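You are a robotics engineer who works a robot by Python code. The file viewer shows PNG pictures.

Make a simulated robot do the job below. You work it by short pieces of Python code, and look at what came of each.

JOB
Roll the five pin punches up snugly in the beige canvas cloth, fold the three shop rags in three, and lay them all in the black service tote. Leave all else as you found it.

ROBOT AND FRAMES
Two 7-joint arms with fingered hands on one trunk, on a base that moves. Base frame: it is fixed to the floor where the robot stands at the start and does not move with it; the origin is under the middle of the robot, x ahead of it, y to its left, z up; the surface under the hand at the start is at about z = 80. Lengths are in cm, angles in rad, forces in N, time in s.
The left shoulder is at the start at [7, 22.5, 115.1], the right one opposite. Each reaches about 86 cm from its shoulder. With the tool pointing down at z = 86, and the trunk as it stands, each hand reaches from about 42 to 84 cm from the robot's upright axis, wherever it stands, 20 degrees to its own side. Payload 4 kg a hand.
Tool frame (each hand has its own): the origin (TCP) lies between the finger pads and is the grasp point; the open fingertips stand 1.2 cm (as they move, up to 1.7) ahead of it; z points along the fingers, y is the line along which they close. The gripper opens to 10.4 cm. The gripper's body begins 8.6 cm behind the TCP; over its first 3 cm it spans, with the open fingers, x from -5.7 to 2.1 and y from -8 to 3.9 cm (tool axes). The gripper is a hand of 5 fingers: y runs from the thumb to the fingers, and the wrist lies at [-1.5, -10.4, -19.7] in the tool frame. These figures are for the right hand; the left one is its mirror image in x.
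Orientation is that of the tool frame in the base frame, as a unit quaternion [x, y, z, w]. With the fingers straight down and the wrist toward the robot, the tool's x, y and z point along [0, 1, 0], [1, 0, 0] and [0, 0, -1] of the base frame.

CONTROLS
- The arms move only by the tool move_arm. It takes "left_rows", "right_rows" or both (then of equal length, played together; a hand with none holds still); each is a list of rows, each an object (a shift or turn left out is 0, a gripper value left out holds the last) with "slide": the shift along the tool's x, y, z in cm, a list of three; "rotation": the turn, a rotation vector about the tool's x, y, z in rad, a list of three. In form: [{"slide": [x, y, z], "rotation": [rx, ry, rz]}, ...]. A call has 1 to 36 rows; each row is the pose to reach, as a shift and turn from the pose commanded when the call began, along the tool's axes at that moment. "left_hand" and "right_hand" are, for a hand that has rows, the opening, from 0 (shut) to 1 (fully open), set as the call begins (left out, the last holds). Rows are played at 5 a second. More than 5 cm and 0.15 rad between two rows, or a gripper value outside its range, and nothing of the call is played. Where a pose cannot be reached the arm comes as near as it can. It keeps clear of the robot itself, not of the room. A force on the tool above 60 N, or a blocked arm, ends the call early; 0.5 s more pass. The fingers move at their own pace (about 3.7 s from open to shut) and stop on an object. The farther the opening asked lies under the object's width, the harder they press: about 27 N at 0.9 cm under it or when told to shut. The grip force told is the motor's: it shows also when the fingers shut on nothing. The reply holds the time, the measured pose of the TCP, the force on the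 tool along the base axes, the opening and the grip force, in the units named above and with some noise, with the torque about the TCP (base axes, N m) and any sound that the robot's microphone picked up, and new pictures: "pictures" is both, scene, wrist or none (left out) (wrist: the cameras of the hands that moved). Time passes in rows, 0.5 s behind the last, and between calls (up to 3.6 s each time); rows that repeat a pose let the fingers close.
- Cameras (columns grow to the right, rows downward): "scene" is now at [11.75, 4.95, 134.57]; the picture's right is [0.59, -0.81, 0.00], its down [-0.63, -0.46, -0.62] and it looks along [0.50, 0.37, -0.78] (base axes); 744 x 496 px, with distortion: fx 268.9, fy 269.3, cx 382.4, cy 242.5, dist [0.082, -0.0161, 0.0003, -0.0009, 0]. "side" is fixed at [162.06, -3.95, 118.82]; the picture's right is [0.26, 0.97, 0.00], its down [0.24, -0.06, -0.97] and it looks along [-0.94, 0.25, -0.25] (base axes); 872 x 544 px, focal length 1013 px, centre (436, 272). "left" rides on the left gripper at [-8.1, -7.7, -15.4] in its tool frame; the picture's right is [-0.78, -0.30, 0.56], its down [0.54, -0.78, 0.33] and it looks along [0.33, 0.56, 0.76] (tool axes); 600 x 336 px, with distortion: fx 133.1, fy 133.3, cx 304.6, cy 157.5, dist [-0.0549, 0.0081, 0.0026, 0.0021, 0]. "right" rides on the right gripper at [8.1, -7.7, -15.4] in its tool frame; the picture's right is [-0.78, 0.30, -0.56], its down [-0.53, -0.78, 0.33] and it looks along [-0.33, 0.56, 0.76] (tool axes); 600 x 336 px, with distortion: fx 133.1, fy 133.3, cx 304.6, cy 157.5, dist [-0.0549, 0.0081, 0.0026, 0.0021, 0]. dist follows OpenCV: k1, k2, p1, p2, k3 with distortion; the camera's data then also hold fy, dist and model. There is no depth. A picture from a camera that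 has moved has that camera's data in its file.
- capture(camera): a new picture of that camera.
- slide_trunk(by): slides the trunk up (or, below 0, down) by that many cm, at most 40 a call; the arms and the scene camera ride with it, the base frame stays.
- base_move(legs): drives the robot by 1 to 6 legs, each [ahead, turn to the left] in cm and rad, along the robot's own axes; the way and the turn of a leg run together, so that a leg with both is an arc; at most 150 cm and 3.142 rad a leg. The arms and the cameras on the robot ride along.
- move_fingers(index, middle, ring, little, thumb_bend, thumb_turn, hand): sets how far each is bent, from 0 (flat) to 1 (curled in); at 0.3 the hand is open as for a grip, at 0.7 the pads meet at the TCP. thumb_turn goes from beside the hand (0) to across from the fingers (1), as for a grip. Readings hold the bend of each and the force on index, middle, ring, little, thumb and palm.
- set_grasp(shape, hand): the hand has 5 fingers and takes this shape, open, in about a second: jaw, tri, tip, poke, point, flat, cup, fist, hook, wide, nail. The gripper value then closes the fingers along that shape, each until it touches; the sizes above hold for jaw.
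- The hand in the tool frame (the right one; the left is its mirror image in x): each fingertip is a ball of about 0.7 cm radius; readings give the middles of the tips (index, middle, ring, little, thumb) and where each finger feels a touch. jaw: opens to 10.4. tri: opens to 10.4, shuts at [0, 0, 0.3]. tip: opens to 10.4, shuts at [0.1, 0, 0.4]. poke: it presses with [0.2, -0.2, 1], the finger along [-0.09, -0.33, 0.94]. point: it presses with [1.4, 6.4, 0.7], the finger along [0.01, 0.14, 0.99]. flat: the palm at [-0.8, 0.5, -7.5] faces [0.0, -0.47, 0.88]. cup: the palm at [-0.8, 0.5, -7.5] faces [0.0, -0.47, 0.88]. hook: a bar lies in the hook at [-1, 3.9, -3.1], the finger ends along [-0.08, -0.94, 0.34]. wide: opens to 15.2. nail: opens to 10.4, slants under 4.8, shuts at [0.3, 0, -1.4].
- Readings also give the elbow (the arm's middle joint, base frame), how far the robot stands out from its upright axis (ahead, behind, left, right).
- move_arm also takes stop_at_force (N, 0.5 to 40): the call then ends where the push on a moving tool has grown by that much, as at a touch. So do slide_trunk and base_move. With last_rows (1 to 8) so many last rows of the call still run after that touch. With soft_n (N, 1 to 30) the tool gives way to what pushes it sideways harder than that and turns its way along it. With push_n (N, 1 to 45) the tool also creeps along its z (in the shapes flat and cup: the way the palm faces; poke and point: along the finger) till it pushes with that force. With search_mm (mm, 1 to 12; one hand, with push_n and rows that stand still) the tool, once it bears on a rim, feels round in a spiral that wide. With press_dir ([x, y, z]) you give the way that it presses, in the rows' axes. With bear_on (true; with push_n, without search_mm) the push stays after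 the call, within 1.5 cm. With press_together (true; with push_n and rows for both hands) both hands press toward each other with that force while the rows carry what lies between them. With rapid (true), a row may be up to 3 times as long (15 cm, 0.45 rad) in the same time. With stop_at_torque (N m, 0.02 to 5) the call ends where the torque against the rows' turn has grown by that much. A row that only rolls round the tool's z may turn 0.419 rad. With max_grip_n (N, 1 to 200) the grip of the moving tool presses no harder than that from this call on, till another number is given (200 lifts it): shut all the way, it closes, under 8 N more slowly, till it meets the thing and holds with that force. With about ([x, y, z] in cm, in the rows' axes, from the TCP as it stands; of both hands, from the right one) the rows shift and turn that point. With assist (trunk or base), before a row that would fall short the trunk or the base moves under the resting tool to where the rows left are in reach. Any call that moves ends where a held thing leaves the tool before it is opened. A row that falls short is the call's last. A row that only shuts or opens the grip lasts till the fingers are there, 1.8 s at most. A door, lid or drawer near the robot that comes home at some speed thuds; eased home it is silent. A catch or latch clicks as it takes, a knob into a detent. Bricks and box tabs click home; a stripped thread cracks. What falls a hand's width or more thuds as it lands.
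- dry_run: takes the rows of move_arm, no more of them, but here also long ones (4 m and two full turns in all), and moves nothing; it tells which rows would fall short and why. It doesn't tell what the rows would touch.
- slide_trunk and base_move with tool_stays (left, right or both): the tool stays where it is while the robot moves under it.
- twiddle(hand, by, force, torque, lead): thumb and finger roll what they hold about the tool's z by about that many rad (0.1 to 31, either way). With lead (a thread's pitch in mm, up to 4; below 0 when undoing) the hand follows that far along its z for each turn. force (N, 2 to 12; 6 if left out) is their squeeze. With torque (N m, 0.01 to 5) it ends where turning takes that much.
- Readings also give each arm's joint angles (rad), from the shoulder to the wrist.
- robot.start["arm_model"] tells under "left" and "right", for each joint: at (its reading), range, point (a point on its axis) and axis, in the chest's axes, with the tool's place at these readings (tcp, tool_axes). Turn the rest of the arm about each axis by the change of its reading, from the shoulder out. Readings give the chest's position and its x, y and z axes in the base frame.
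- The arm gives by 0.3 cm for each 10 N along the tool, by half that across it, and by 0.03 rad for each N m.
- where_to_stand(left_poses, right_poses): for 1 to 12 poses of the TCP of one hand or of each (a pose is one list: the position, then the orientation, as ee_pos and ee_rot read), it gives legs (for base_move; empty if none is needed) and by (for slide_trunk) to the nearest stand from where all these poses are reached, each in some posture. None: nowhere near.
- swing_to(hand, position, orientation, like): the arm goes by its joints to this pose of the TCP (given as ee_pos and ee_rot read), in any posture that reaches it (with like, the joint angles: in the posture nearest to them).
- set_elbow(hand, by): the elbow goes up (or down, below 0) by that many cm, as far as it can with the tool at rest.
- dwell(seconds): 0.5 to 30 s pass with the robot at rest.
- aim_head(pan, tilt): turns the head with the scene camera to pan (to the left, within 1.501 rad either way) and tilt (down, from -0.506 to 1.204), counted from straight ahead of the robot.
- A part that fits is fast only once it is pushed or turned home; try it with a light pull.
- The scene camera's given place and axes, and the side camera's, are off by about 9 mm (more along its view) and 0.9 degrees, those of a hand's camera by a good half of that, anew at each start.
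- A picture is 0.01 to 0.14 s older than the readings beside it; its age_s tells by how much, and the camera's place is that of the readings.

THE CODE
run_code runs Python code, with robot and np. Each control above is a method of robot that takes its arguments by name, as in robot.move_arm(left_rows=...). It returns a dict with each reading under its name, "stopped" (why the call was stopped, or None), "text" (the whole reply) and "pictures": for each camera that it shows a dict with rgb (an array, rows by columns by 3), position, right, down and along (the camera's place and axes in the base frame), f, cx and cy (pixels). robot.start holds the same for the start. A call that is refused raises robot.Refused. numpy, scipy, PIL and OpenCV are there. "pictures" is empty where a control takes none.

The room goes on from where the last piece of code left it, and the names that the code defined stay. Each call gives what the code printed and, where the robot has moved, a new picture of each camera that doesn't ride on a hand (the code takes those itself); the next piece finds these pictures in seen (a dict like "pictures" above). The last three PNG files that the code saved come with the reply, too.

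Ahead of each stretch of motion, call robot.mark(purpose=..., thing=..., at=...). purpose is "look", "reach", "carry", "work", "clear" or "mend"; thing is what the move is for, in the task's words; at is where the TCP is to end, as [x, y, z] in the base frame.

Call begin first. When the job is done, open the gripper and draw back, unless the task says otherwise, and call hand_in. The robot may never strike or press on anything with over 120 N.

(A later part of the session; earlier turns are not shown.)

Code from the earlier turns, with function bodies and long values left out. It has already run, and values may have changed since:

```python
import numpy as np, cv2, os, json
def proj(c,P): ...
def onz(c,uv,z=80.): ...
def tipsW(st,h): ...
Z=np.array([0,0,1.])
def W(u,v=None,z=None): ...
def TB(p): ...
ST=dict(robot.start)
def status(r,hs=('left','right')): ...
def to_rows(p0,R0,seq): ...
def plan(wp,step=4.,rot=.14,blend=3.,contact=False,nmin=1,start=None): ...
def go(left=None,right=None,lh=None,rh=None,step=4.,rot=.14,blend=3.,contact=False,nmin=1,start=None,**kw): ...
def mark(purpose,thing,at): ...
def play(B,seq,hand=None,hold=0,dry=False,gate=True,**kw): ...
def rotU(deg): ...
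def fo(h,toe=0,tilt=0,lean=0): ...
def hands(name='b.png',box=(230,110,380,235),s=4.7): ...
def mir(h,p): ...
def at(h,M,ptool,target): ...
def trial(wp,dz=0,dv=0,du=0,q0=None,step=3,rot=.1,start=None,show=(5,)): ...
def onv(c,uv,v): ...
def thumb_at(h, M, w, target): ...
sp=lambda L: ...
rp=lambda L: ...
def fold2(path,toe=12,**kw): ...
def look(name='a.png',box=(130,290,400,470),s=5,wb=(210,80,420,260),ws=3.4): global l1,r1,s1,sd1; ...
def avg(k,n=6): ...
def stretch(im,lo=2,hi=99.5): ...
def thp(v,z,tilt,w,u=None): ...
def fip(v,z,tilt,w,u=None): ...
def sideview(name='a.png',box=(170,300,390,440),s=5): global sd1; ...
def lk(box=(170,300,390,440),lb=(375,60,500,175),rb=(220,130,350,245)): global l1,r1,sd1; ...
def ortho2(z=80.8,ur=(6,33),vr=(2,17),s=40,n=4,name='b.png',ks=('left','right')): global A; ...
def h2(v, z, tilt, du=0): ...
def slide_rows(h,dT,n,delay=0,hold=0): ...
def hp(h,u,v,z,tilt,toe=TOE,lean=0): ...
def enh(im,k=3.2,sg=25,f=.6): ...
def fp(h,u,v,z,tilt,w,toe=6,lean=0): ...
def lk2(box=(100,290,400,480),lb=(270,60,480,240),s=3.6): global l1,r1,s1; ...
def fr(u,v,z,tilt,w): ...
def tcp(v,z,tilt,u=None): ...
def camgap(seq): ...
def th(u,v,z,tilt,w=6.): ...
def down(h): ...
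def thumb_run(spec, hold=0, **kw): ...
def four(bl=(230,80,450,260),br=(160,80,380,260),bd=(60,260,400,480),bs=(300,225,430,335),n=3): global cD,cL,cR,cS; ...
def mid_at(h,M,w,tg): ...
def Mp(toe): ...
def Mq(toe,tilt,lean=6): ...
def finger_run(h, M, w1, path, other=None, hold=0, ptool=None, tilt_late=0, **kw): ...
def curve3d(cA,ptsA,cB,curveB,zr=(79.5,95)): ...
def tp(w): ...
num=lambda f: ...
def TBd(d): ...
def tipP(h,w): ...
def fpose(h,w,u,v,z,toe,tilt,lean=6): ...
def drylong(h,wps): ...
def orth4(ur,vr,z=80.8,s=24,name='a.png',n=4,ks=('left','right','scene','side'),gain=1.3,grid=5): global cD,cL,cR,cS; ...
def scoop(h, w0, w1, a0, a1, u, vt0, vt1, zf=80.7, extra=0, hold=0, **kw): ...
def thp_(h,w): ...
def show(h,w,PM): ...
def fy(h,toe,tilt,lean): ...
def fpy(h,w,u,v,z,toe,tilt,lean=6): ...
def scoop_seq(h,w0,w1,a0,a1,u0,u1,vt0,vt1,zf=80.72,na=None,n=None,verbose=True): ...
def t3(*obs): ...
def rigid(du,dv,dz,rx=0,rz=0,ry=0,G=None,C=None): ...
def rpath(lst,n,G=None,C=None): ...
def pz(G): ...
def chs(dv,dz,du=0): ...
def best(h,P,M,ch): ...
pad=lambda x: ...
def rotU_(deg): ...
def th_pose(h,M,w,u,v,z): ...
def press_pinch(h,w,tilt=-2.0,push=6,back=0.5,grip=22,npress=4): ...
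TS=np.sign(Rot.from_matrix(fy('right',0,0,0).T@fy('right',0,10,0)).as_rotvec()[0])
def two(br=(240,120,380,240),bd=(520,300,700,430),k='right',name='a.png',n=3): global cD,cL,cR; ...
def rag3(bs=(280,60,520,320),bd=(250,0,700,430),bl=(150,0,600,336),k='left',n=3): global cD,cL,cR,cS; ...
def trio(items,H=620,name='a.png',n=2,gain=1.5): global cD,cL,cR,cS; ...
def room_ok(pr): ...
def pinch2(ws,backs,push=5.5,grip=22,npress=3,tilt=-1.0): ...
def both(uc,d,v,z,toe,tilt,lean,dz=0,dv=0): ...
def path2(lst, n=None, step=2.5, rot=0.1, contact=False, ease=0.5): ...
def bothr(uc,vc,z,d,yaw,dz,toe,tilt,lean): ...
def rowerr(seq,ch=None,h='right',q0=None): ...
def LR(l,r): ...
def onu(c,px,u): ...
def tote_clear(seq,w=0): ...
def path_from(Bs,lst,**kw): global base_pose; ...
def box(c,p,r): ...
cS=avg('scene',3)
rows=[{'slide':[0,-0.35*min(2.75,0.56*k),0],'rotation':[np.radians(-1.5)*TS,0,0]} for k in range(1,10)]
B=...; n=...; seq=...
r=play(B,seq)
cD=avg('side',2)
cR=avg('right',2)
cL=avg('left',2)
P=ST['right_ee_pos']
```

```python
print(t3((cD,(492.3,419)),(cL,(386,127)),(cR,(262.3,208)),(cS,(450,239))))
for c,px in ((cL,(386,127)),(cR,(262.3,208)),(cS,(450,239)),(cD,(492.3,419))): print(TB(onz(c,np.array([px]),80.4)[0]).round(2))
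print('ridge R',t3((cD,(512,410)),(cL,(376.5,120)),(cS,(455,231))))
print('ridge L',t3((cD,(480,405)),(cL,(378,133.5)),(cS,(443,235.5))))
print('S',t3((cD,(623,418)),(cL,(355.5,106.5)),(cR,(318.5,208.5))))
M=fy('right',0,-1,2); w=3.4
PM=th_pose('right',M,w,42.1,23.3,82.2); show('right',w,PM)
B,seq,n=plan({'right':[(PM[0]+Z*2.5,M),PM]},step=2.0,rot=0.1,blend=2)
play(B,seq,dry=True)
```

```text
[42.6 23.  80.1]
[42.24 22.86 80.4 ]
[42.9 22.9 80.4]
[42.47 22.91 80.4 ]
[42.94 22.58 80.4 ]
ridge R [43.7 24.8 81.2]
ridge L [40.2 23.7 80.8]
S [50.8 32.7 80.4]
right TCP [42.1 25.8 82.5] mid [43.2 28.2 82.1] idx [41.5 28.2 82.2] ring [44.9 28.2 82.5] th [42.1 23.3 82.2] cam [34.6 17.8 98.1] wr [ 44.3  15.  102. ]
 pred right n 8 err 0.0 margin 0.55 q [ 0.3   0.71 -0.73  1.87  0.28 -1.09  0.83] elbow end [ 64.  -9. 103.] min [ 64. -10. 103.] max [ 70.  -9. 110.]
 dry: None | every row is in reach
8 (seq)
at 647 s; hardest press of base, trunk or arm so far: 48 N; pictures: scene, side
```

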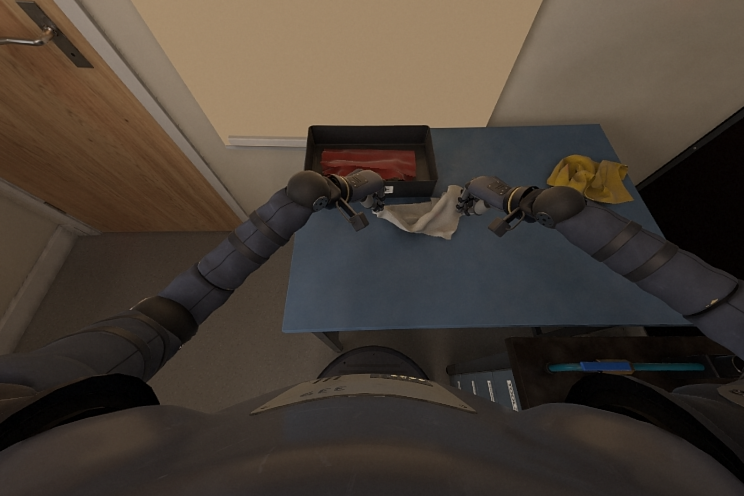

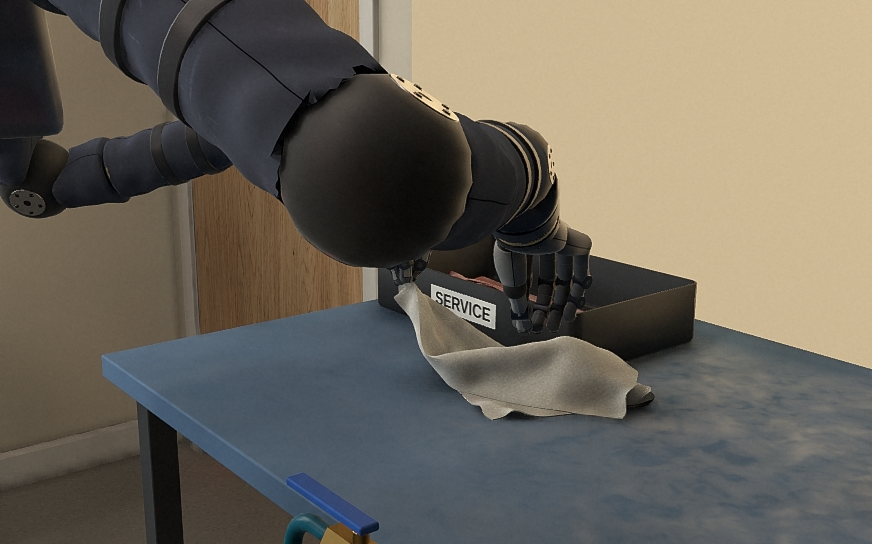

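```python
M=fy('right',4,-1,2); w=3.4
PM=th_pose('right',M,w,42.45,23.2,82.1); show('right',w,PM)
mark('mend','white shop rag',PM[0])
r=go(right=[(PM[0]+Z*2.5,M),PM],rh=w/10.4,step=2.0,rot=0.1,blend=2)
print([TB(p).round(2) for p in tipsW(ST,'right')])
cD=avg('side',2); cR=avg('right',2); cL=avg('left',2)
P=W(42.5,25,81)
trio([('side',box(cD,P,60)),('right',box(cR,P,40)),('left',box(cL,P,35))],H=620)
```

```text
right TCP [42.3 25.7 82.4] mid [43.2 28.2 82. ] idx [41.5 28.  82.1] ring [44.9 28.3 82.4] th [42.4 23.2 82.1] cam [35.3 17.2 98. ] wr [ 45.2  15.1 101.9]
right T [42.27 25.64 82.41] w 3.25 gf 0.1 F [0.9, -0.4, 2.7] ff [0.1, 0.1, 0.1, 0.1, 0.0, 0.0] el [ 64. -10. 103.] q [ 0.3   0.74 -0.73  1.86  0.34 -1.03  0.75]
  | right joints allow a turn about the tool's z of: [1.92, -3.665] / hardest press of base, trunk or arm so far: 48 N / stops so far: 1
[array([41.54, 27.99, 82.1 ]), array([43.15, 28.07, 82.  ]), array([44.89, 28.29, 82.34]), array([46.39, 28.62, 83.51]), array([42.54, 23.05, 82.01])]
(620, 1860, 3)
at 649 s; hardest press of base, trunk or arm so far: 48 N; pictures: scene, side, a.png
```

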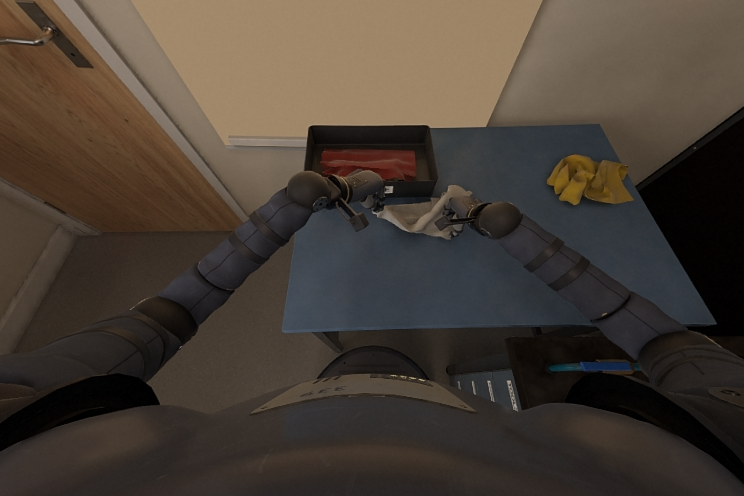

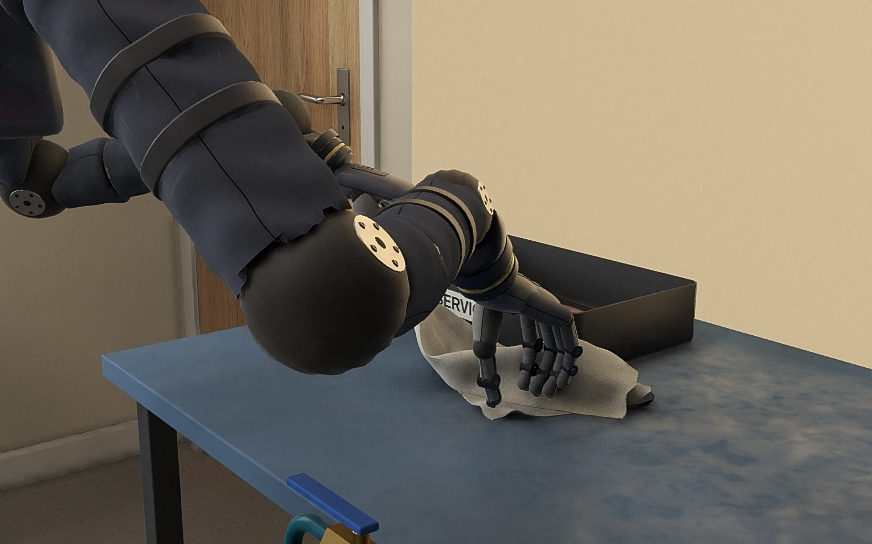

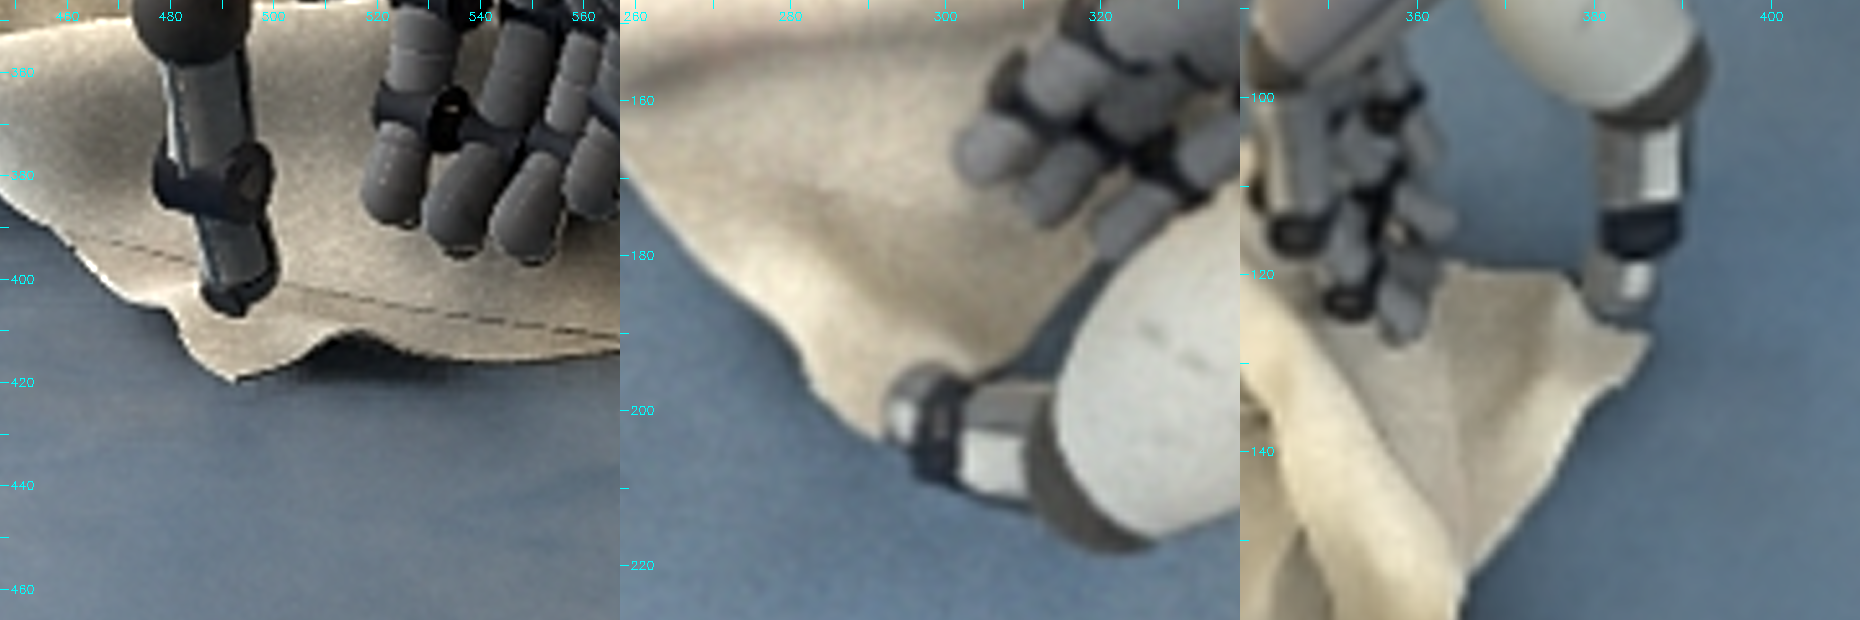

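```python
M=fy('right',4,-1.5,2)
PM=th_pose('right',M,3.25,42.35,23.4,81.3)
mark('mend','white shop rag',PM[0])
B,seq,n=plan({'right':[PM]},step=0.5,rot=0.1,nmin=2)
rows=to_rows(*B['right'],seq['right']); rows+= [rows[-1]]*2
r=robot.move_arm(right_rows=rows,push_n=8); status(r,('right',))
print([TB(p).round(2) for p in tipsW(ST,'right')])
cD=avg('side',2); cR=avg('right',2); cL=avg('left',2)
P=W(42.5,25,81)
trio([('side',box(cD,P,60)),('right',box(cR,P,40)),('left',box(cL,P,35))],H=620)
```

```text
right T [42.2  25.82 81.35] w 3.25 gf 0.1 F [0.0, -1.4, 2.4] ff [0.0, 0.0, 0.1, 0.1, 0.0, 0.1] el [ 64. -10. 103.] q [ 0.29  0.71 -0.74  1.83  0.3  -1.02  0.76]
  | right joints allow a turn about the tool's z of: [1.92, -3.665] / hardest press of base, trunk or arm so far: 48 N / stops so far: 1
[array([41.49, 28.17, 81.03]), array([43.1 , 28.24, 80.94]), array([44.84, 28.43, 81.3 ]), array([46.33, 28.75, 82.48]), array([42.44, 23.23, 80.95])]
(620, 1860, 3)
at 650 s; hardest press of base, trunk or arm so far: 48 N; pictures: scene, side, a.png
```

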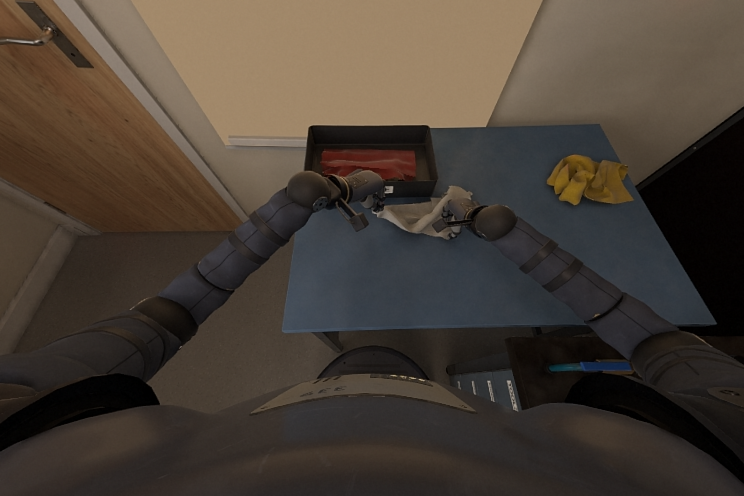

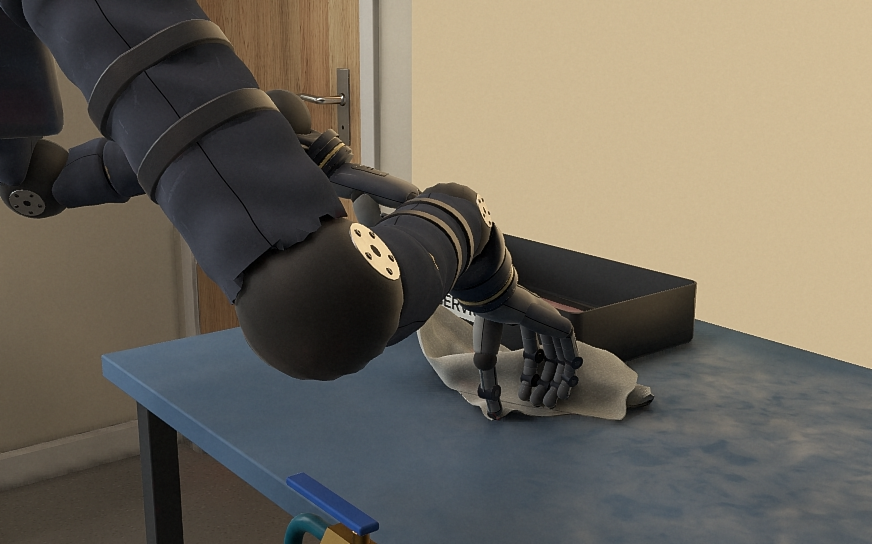

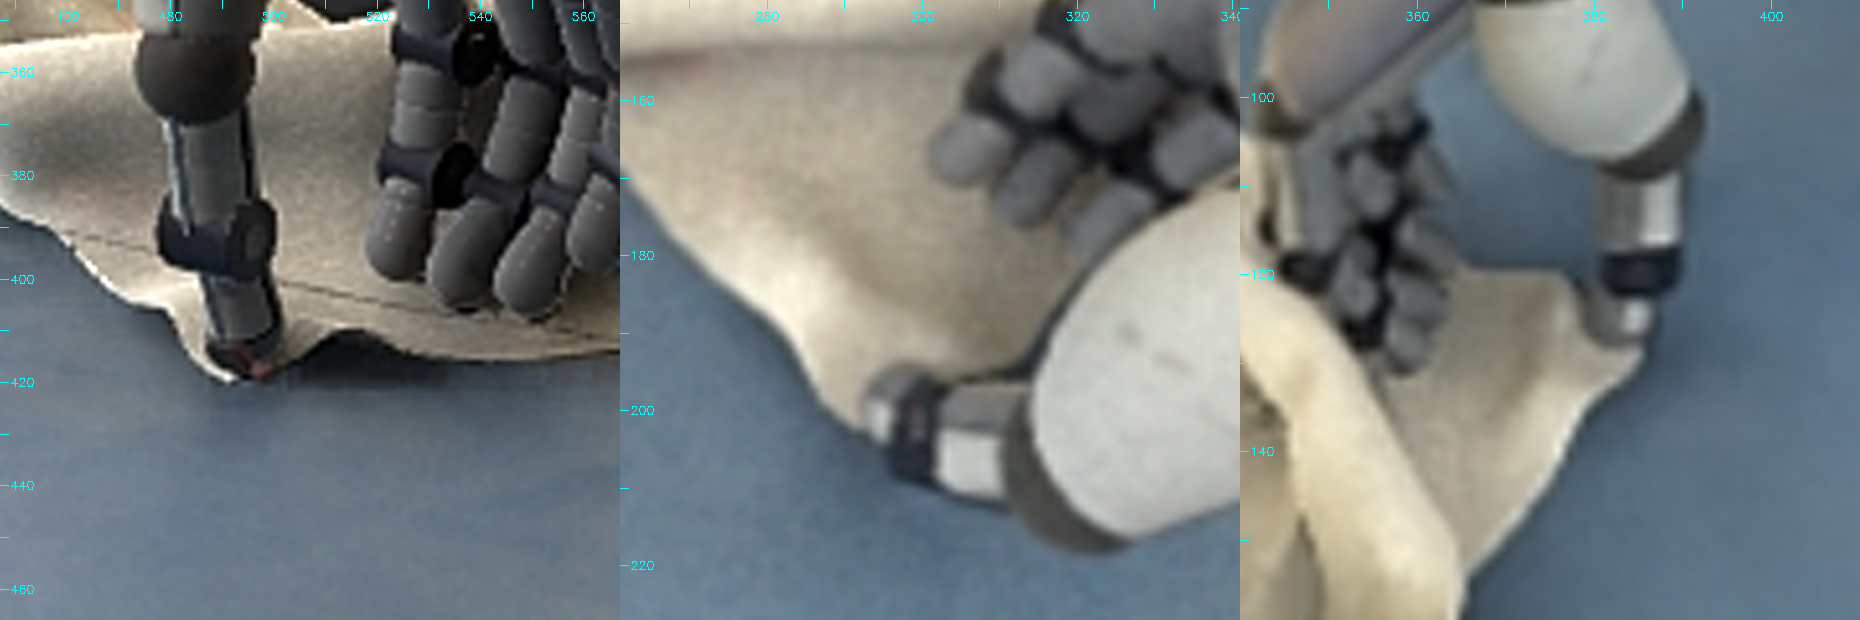

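```python
th=tipsW(ST,'right')[4]
for c in (cL,cR,cD): print(proj(c,np.array([th,th-Z*0.7])).round(1).tolist())
print('thumb tri',t3((cL,(383,124.3)),(cR,(297.5,199)),(cD,(494.5,411.5))))
orth4((37,49),(19.5,31),z=80.35,s=52,name='a.png',n=5,ks=('left','right','side'),gain=1.15,grid=1)
```

```text
[[383.9, 124.5], [384.4, 126.8]]
[[296.7, 199.1], [294.2, 199.7]]
[[493.9, 410.7], [493.8, 417.3]]
thumb tri [42.5 23.3 80.9]
at 650 s; hardest press of base, trunk or arm so far: 48 N; pictures: a.png
```

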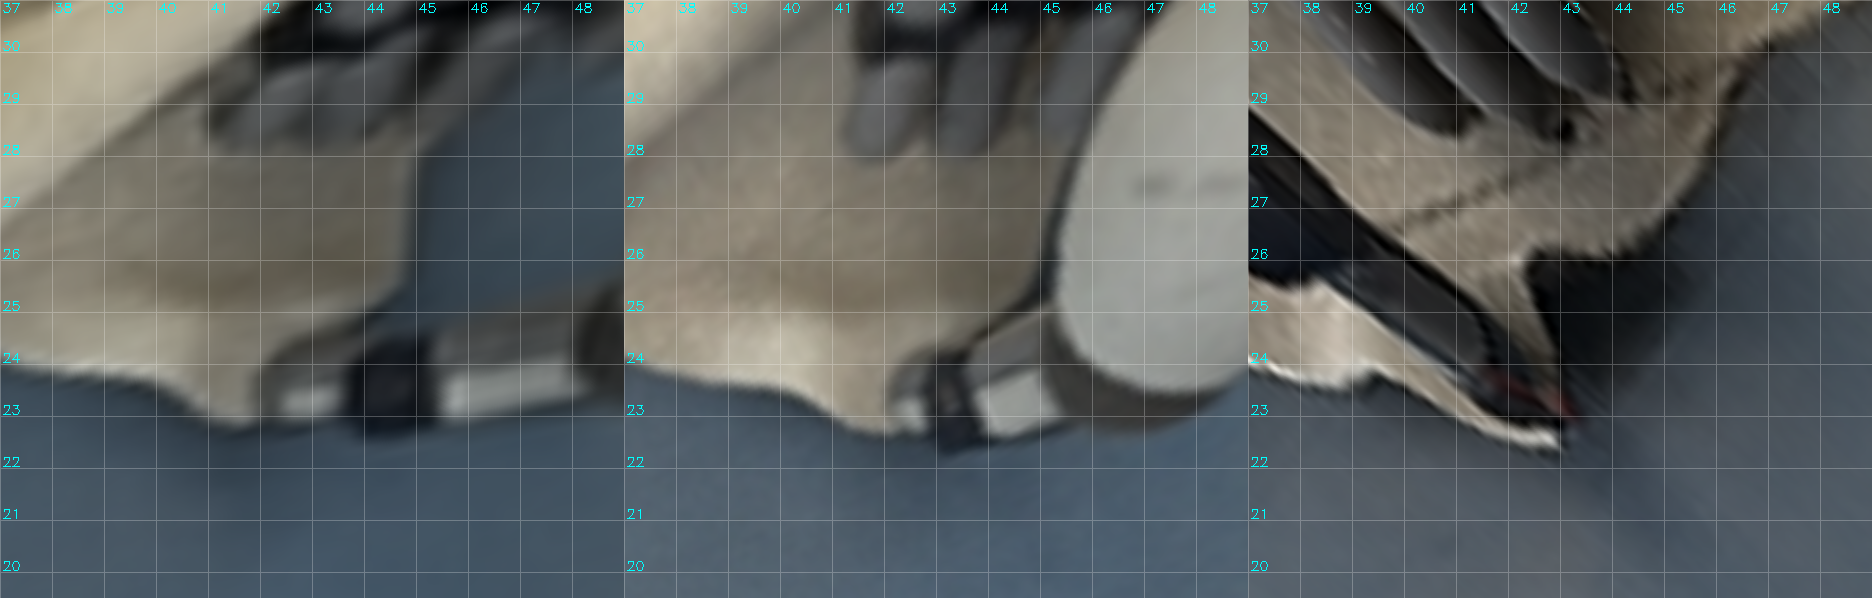

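```python
rows=[{'slide':[0.25*min(1,max(0,k-2)/5),-0.3*min(3.25,0.56*k),0.12],'rotation':[np.radians(-1.0)*TS,0,0]} for k in range(1,11)]
r=robot.move_arm(right_rows=[{'slide':[0,0,0.15],'rotation':[np.radians(-1.0)*TS,0,0]}]*3,push_n=8); status(r,('right',))
rows=[{'slide':[0,-0.3*min(3.25,0.56*k),0],'rotation':[0,0,0]} for k in range(1,11)]
r=robot.move_arm(right_rows=rows,right_hand=0.0,push_n=8,max_grip_n=18); status(r,('right',))
print([TB(p).round(2) for p in tipsW(ST,'right')])
cD=avg('side',2); cR=avg('right',2); cL=avg('left',2)
P=W(42.5,25,81)
trio([('side',box(cD,P,60)),('right',box(cR,P,40)),('left',box(cL,P,35))],H=620)
```

```text
right T [42.22 25.86 81.29] w 3.51 gf 6.1 F [0.7, -2.1, 7.3] ff [0.0, 0.0, 0.0, 0.0, 0.0, 0.1] el [ 64. -10. 103.] q [ 0.28  0.71 -0.74  1.83  0.28 -1.    0.76]
  | right joints allow a turn about the tool's z of: [1.92, -3.665] / hardest press of base, trunk or arm so far: 48 N / stops so far: 1
right T [42.22 25.05 81.18] w 0.99 gf 18.2 F [-1.5, 2.0, 8.5] ff [0.0, 0.0, 0.1, 0.0, 0.1, 0.0] el [ 64. -11. 103.] q [ 0.25  0.72 -0.73  1.86  0.26 -0.99  0.78]
  | right joints allow a turn about the tool's z of: [1.92, -3.665] / hardest press of base, trunk or arm so far: 48 N / stops so far: 1
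[array([41.57, 26.1 , 80.8 ]), array([43.25, 26.29, 80.91]), array([44.95, 25.94, 81.07]), array([46.41, 26.03, 82.35]), array([42.01, 24.64, 81.2 ])]
(620, 1860, 3)
at 654 s; hardest press of base, trunk or arm so far: 48 N; pictures: scene, side, a.png
```

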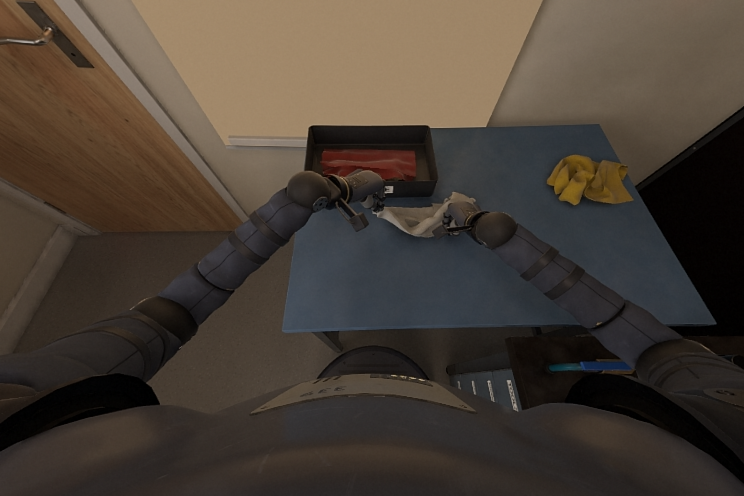

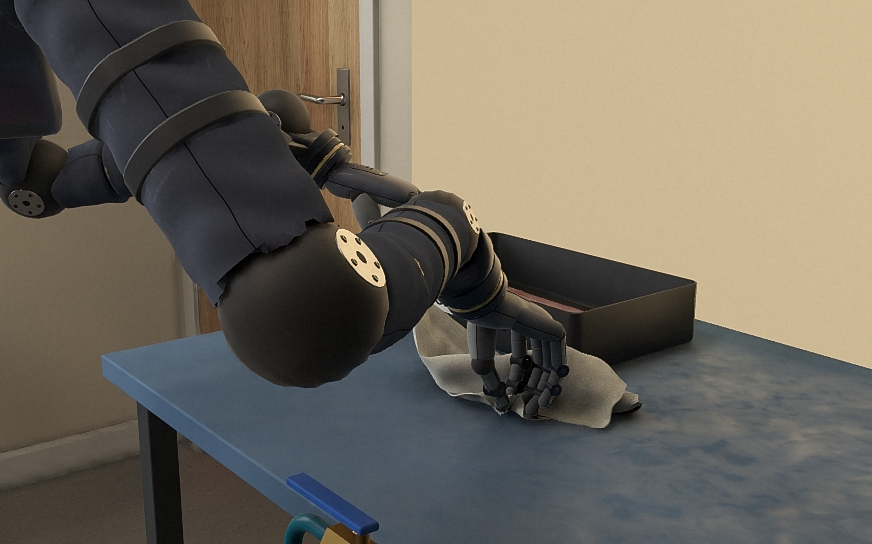

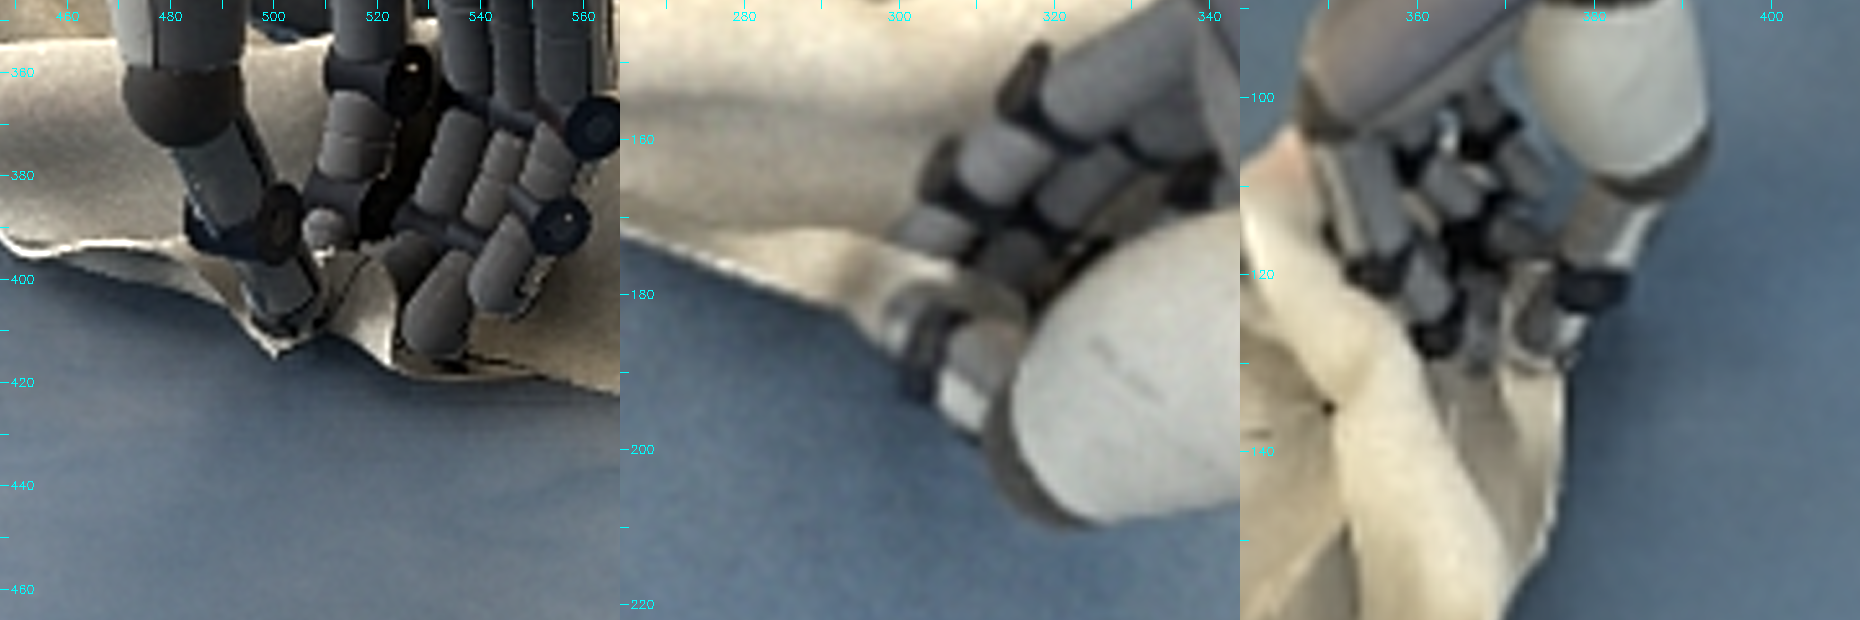

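```python
mark('work','white shop rag',W(42,25,89))
B,seq,n=path2([LR((23.3,26.8,89.3,42,-14,5),(42.2,25.05,81.7,4,-2,2)),LR((23.6,26.5,89,40,-14,5),(42.1,25.05,83.0,4,-3,2)),LR((22.8,26,90,34,-14,6),(42.0,25.2,89,8,-11,4))],contact=True,step=1.0,rot=0.08)
print(n,camgap(seq).min()); r=play(B,seq)
cD=avg('side',2); cR=avg('right',2); cL=avg('left',2)
P=ST['right_ee_pos']
trio([('side',box(cD,P-Z*3,110)),('right',box(cR,P,60)),('left',box(cL,P-Z*3,60))],H=640)
```

```text
11 14.159790218361898
left T [22.84 26.07 90.03] w 0.0 gf 18.2 F [0.6, -0.7, 1.5] ff [0.0, 0.1, 0.0, 0.1, 0.0, 0.1] el [-10.  -4.  97.] q [ 0.33  0.3  -0.71  1.89  0.33 -1.04  0.29]
right T [42.11 25.1  88.77] w 0.46 gf 18.2 F [-1.2, -0.4, -2.3] ff [0.1, 0.0, 0.1, 0.0, 0.1, 0.0] el [ 67. -12. 105.] q [ 0.23  0.85 -0.65  2.06  0.32 -0.95  0.78]
  | left joints allow a turn about the tool's z of: [3.665, -0.873] / right joints allow a turn about the tool's z of: [1.745, -3.84] / hardest press of base, trunk or arm so far: 48 N / stops so far: 1
(640, 1920, 3)
at 656 s; hardest press of base, trunk or arm so far: 48 N; pictures: scene, side, a.png
```

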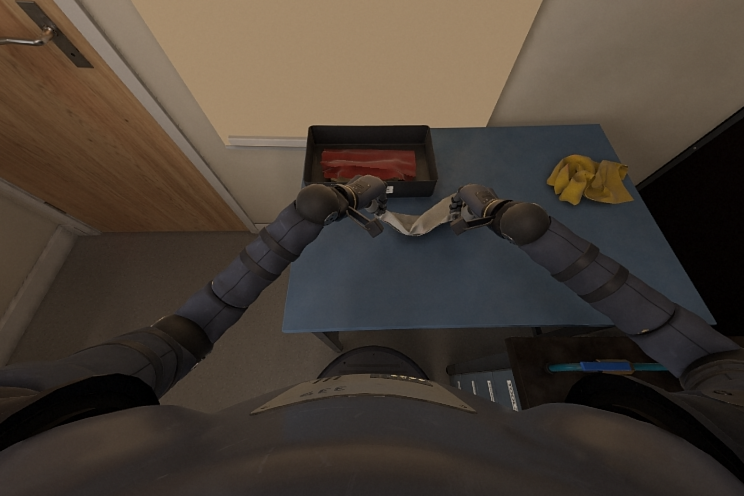

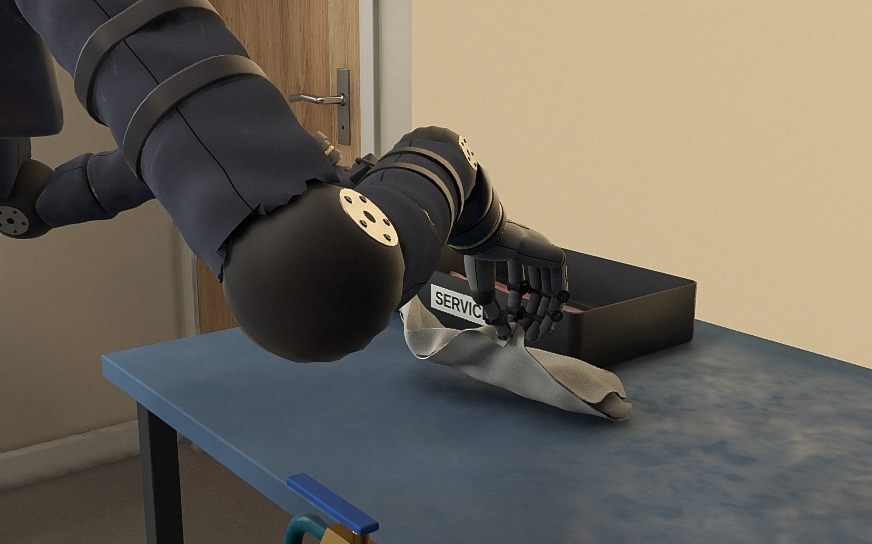

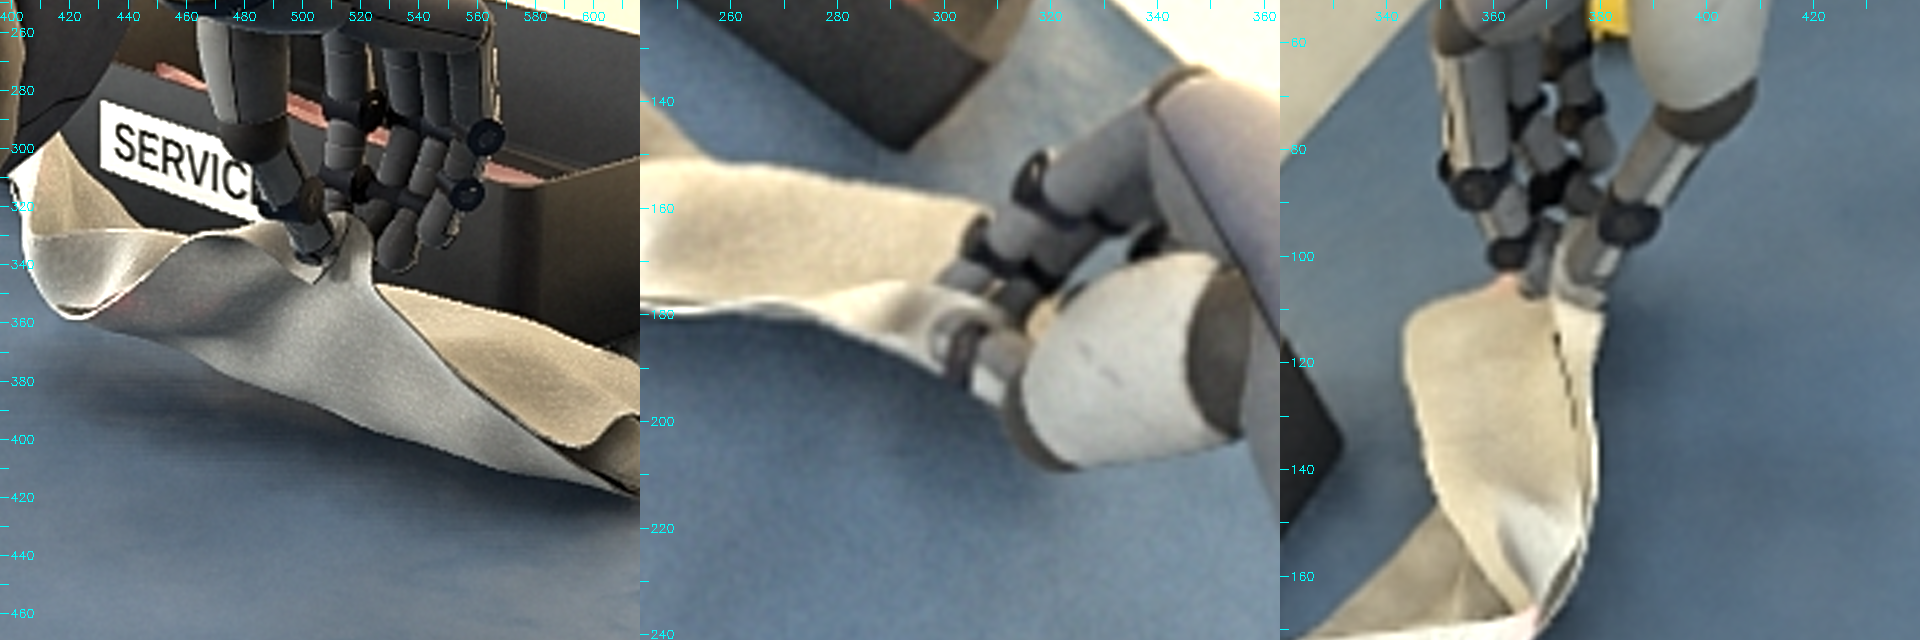

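```python
mark('work','white shop rag',W(34,31,121))
B,seq,n=path2([both(32,20,26,99,20,-22,6),both(29.5,20.5,28,113,18,-36,8),both(23,20.5,31,121.5,18,-45,10)],step=2.8,rot=0.1)
print(n,camgap(seq).min()); r=play(B,seq)
cD=avg('side',2); cR=avg('right',2); cL=avg('left',2); cS=avg('scene',2)
P=W(23,31,104)
trio([('side',box(cD,P,190)),('scene',box(cS,W(23,31,112),75))],H=800)
trio([('right',(100,0,460,336)),('left',(140,0,500,336))],H=800,name='b.png',gain=1.2)
```

```text
16 15.026530315845333
left T [ 12.65  30.95 121.53] w 0.0 gf 17.6 F [2.0, -0.8, 2.3] ff [0.0, 0.0, 0.0, 0.0, 0.0, 0.0] el [-13.   2. 102.] q [ 0.57  0.36 -0.3   2.32  0.39 -1.23  0.44]
right T [ 33.38  30.91 121.54] w 0.2 gf 18.6 F [-1.0, 1.2, -0.6] ff [0.1, 0.1, 0.1, 0.0, 0.0, 0.0] el [ 66.  -1. 110.] q [ 0.72  0.79 -0.52  2.28  0.54 -0.94  0.75]
  | left joints allow a turn about the tool's z of: [4.189, -1.222] / right joints allow a turn about the tool's z of: [1.222, -4.014] / hardest press of base, trunk or arm so far: 48 N / stops so far: 1
(800, 1602, 3)
(800, 1714, 3)
at 664 s; hardest press of base, trunk or arm so far: 48 N; pictures: scene, side, a.png, b.png
```

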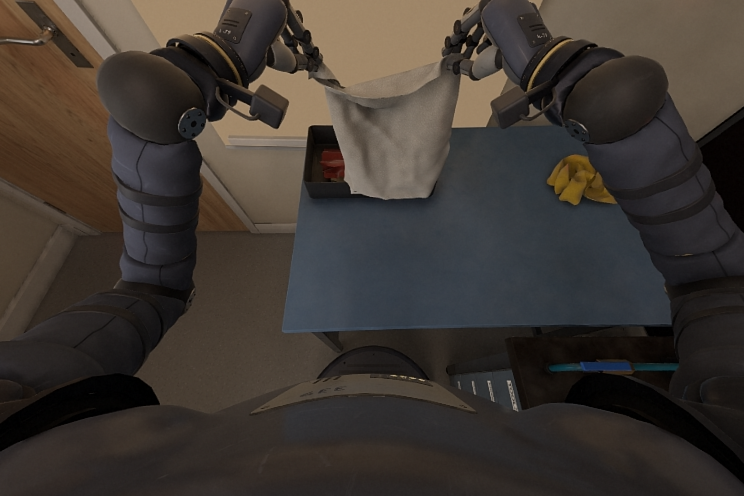

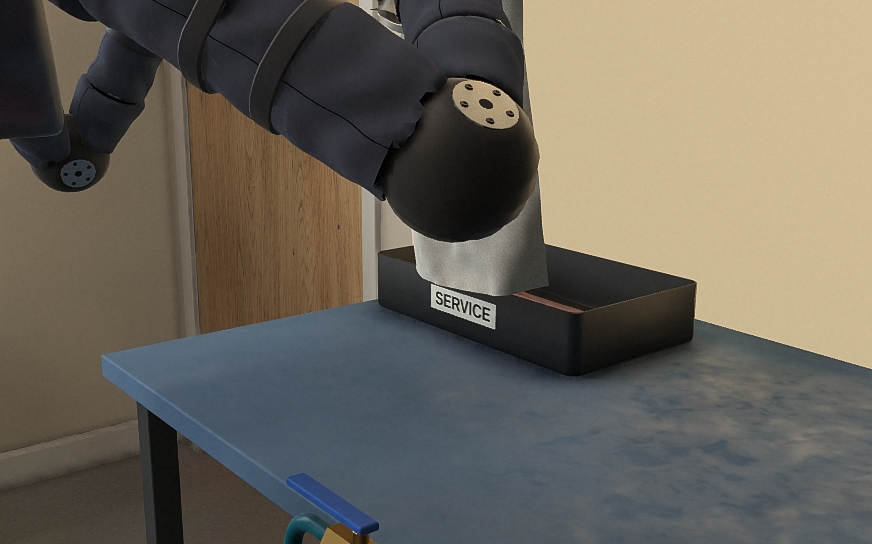

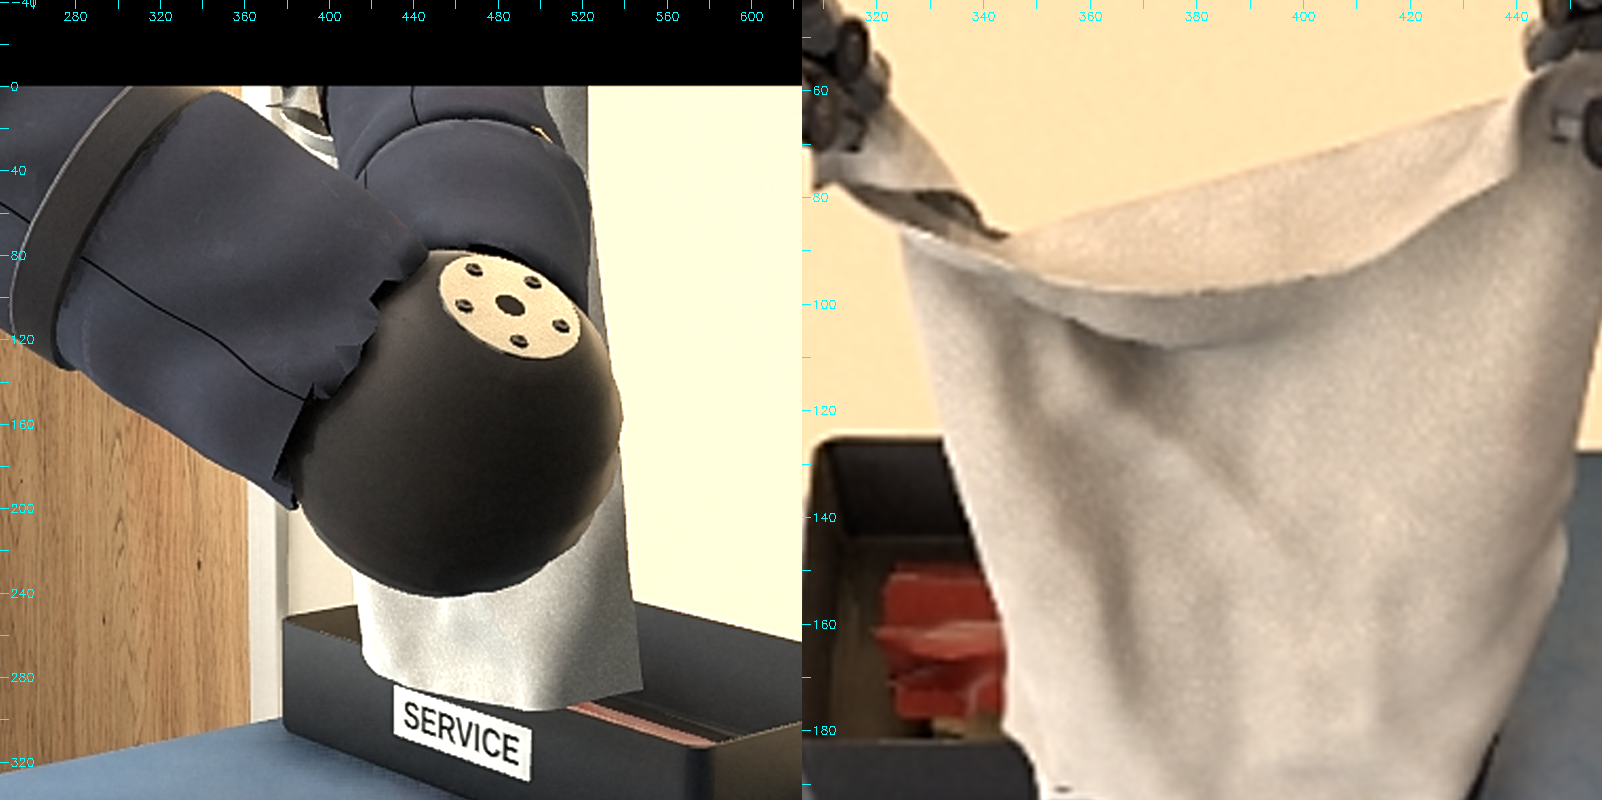

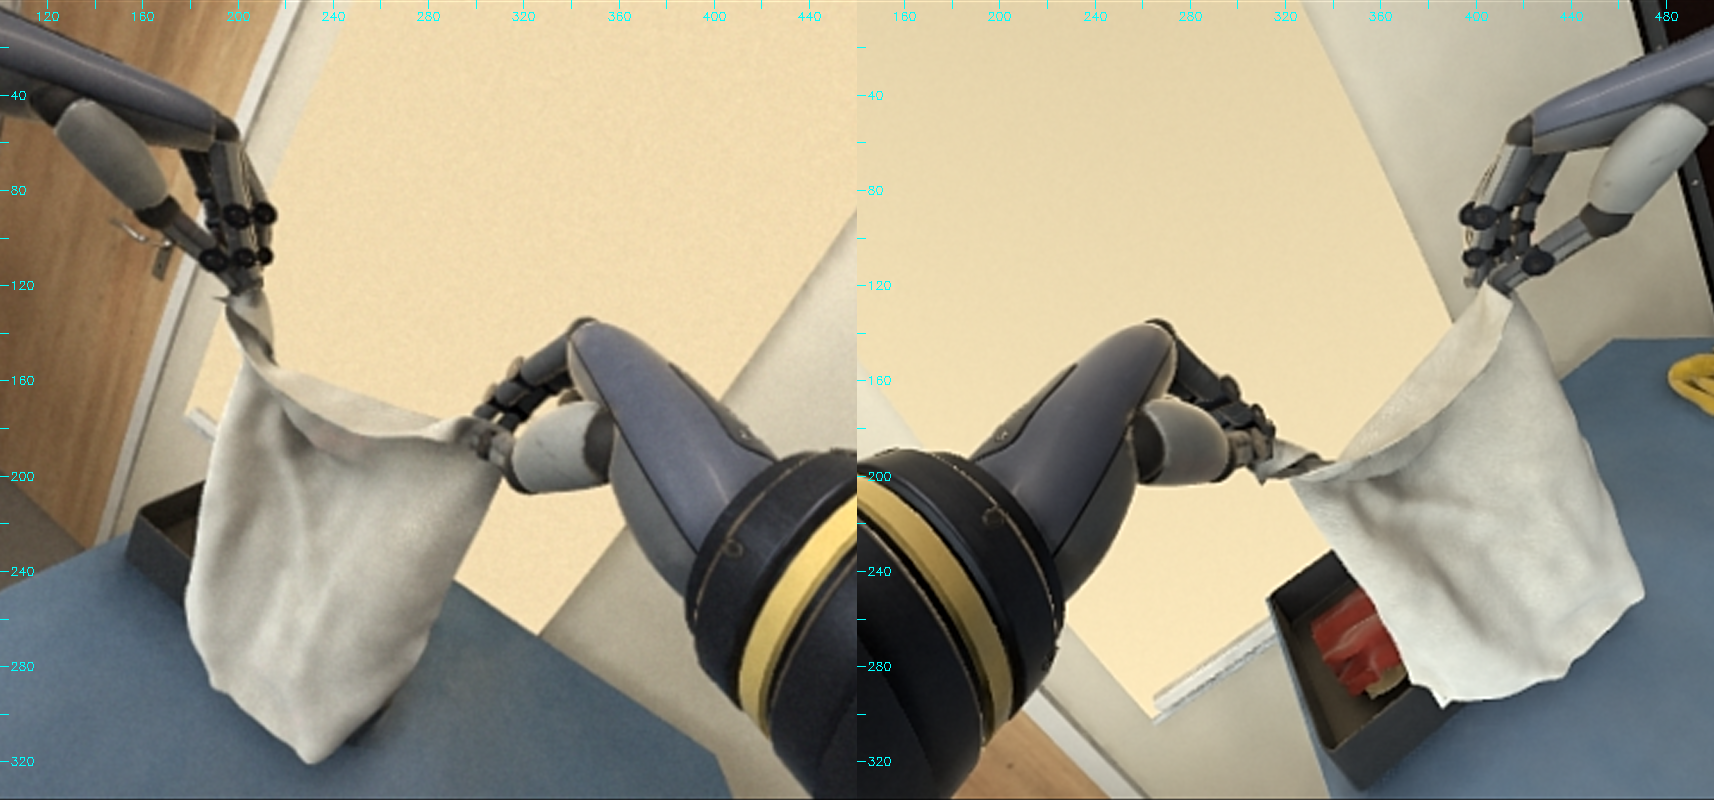

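```python
trio([('scene',(290,35,380,125)),('right',(175,100,245,170)),('left',(295,165,365,235))],H=640,name='a.png',n=8,gain=1.1)
trio([('scene',(290,35,480,210)),('right',(165,100,315,330)),('left',(295,110,480,310))],H=760,name='b.png',n=5,gain=1.05)
print(cS['position'],TB(np.array(cS['position'])))
```

```text
(640, 1920, 3)
(759, 2023, 3)
[ 66.849 -12.452 145.658] [ 21.127 -11.699 145.658]
at 664 s; hardest press of base, trunk or arm so far: 48 N; pictures: a.png
```

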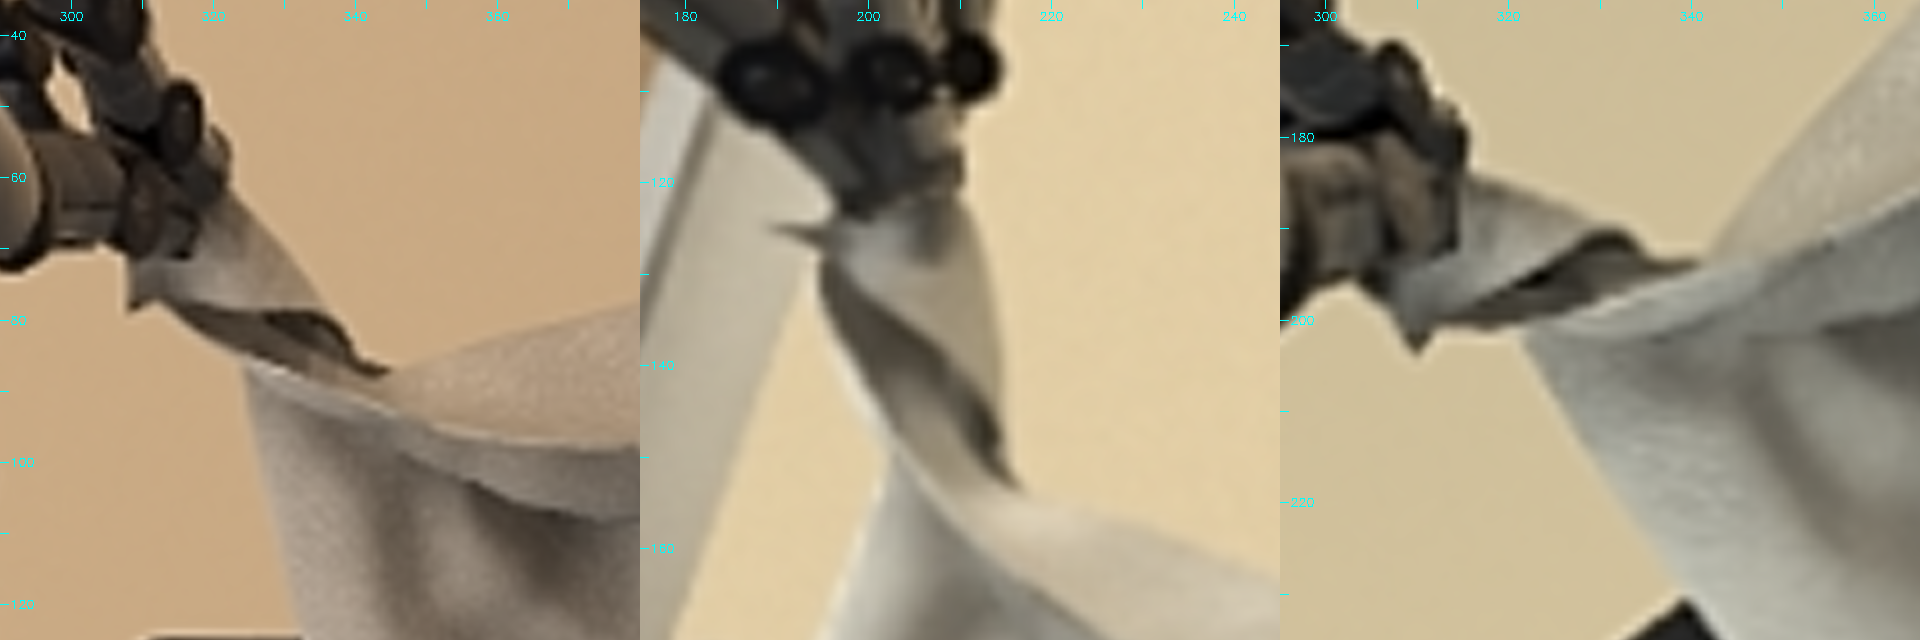

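```python
trio([('scene',(295,40,475,210)),('right',(170,105,315,325))],H=1080,name='a.png',n=8,gain=1.05)
trio([('left',(295,110,480,310)),('side',(400,0,570,310))],H=1080,name='b.png',n=8,gain=1.05)
```

```text
(1080, 1854, 3)
(1080, 1591, 3)
at 664 s; hardest press of base, trunk or arm so far: 48 N; pictures: a.png, b.png
```

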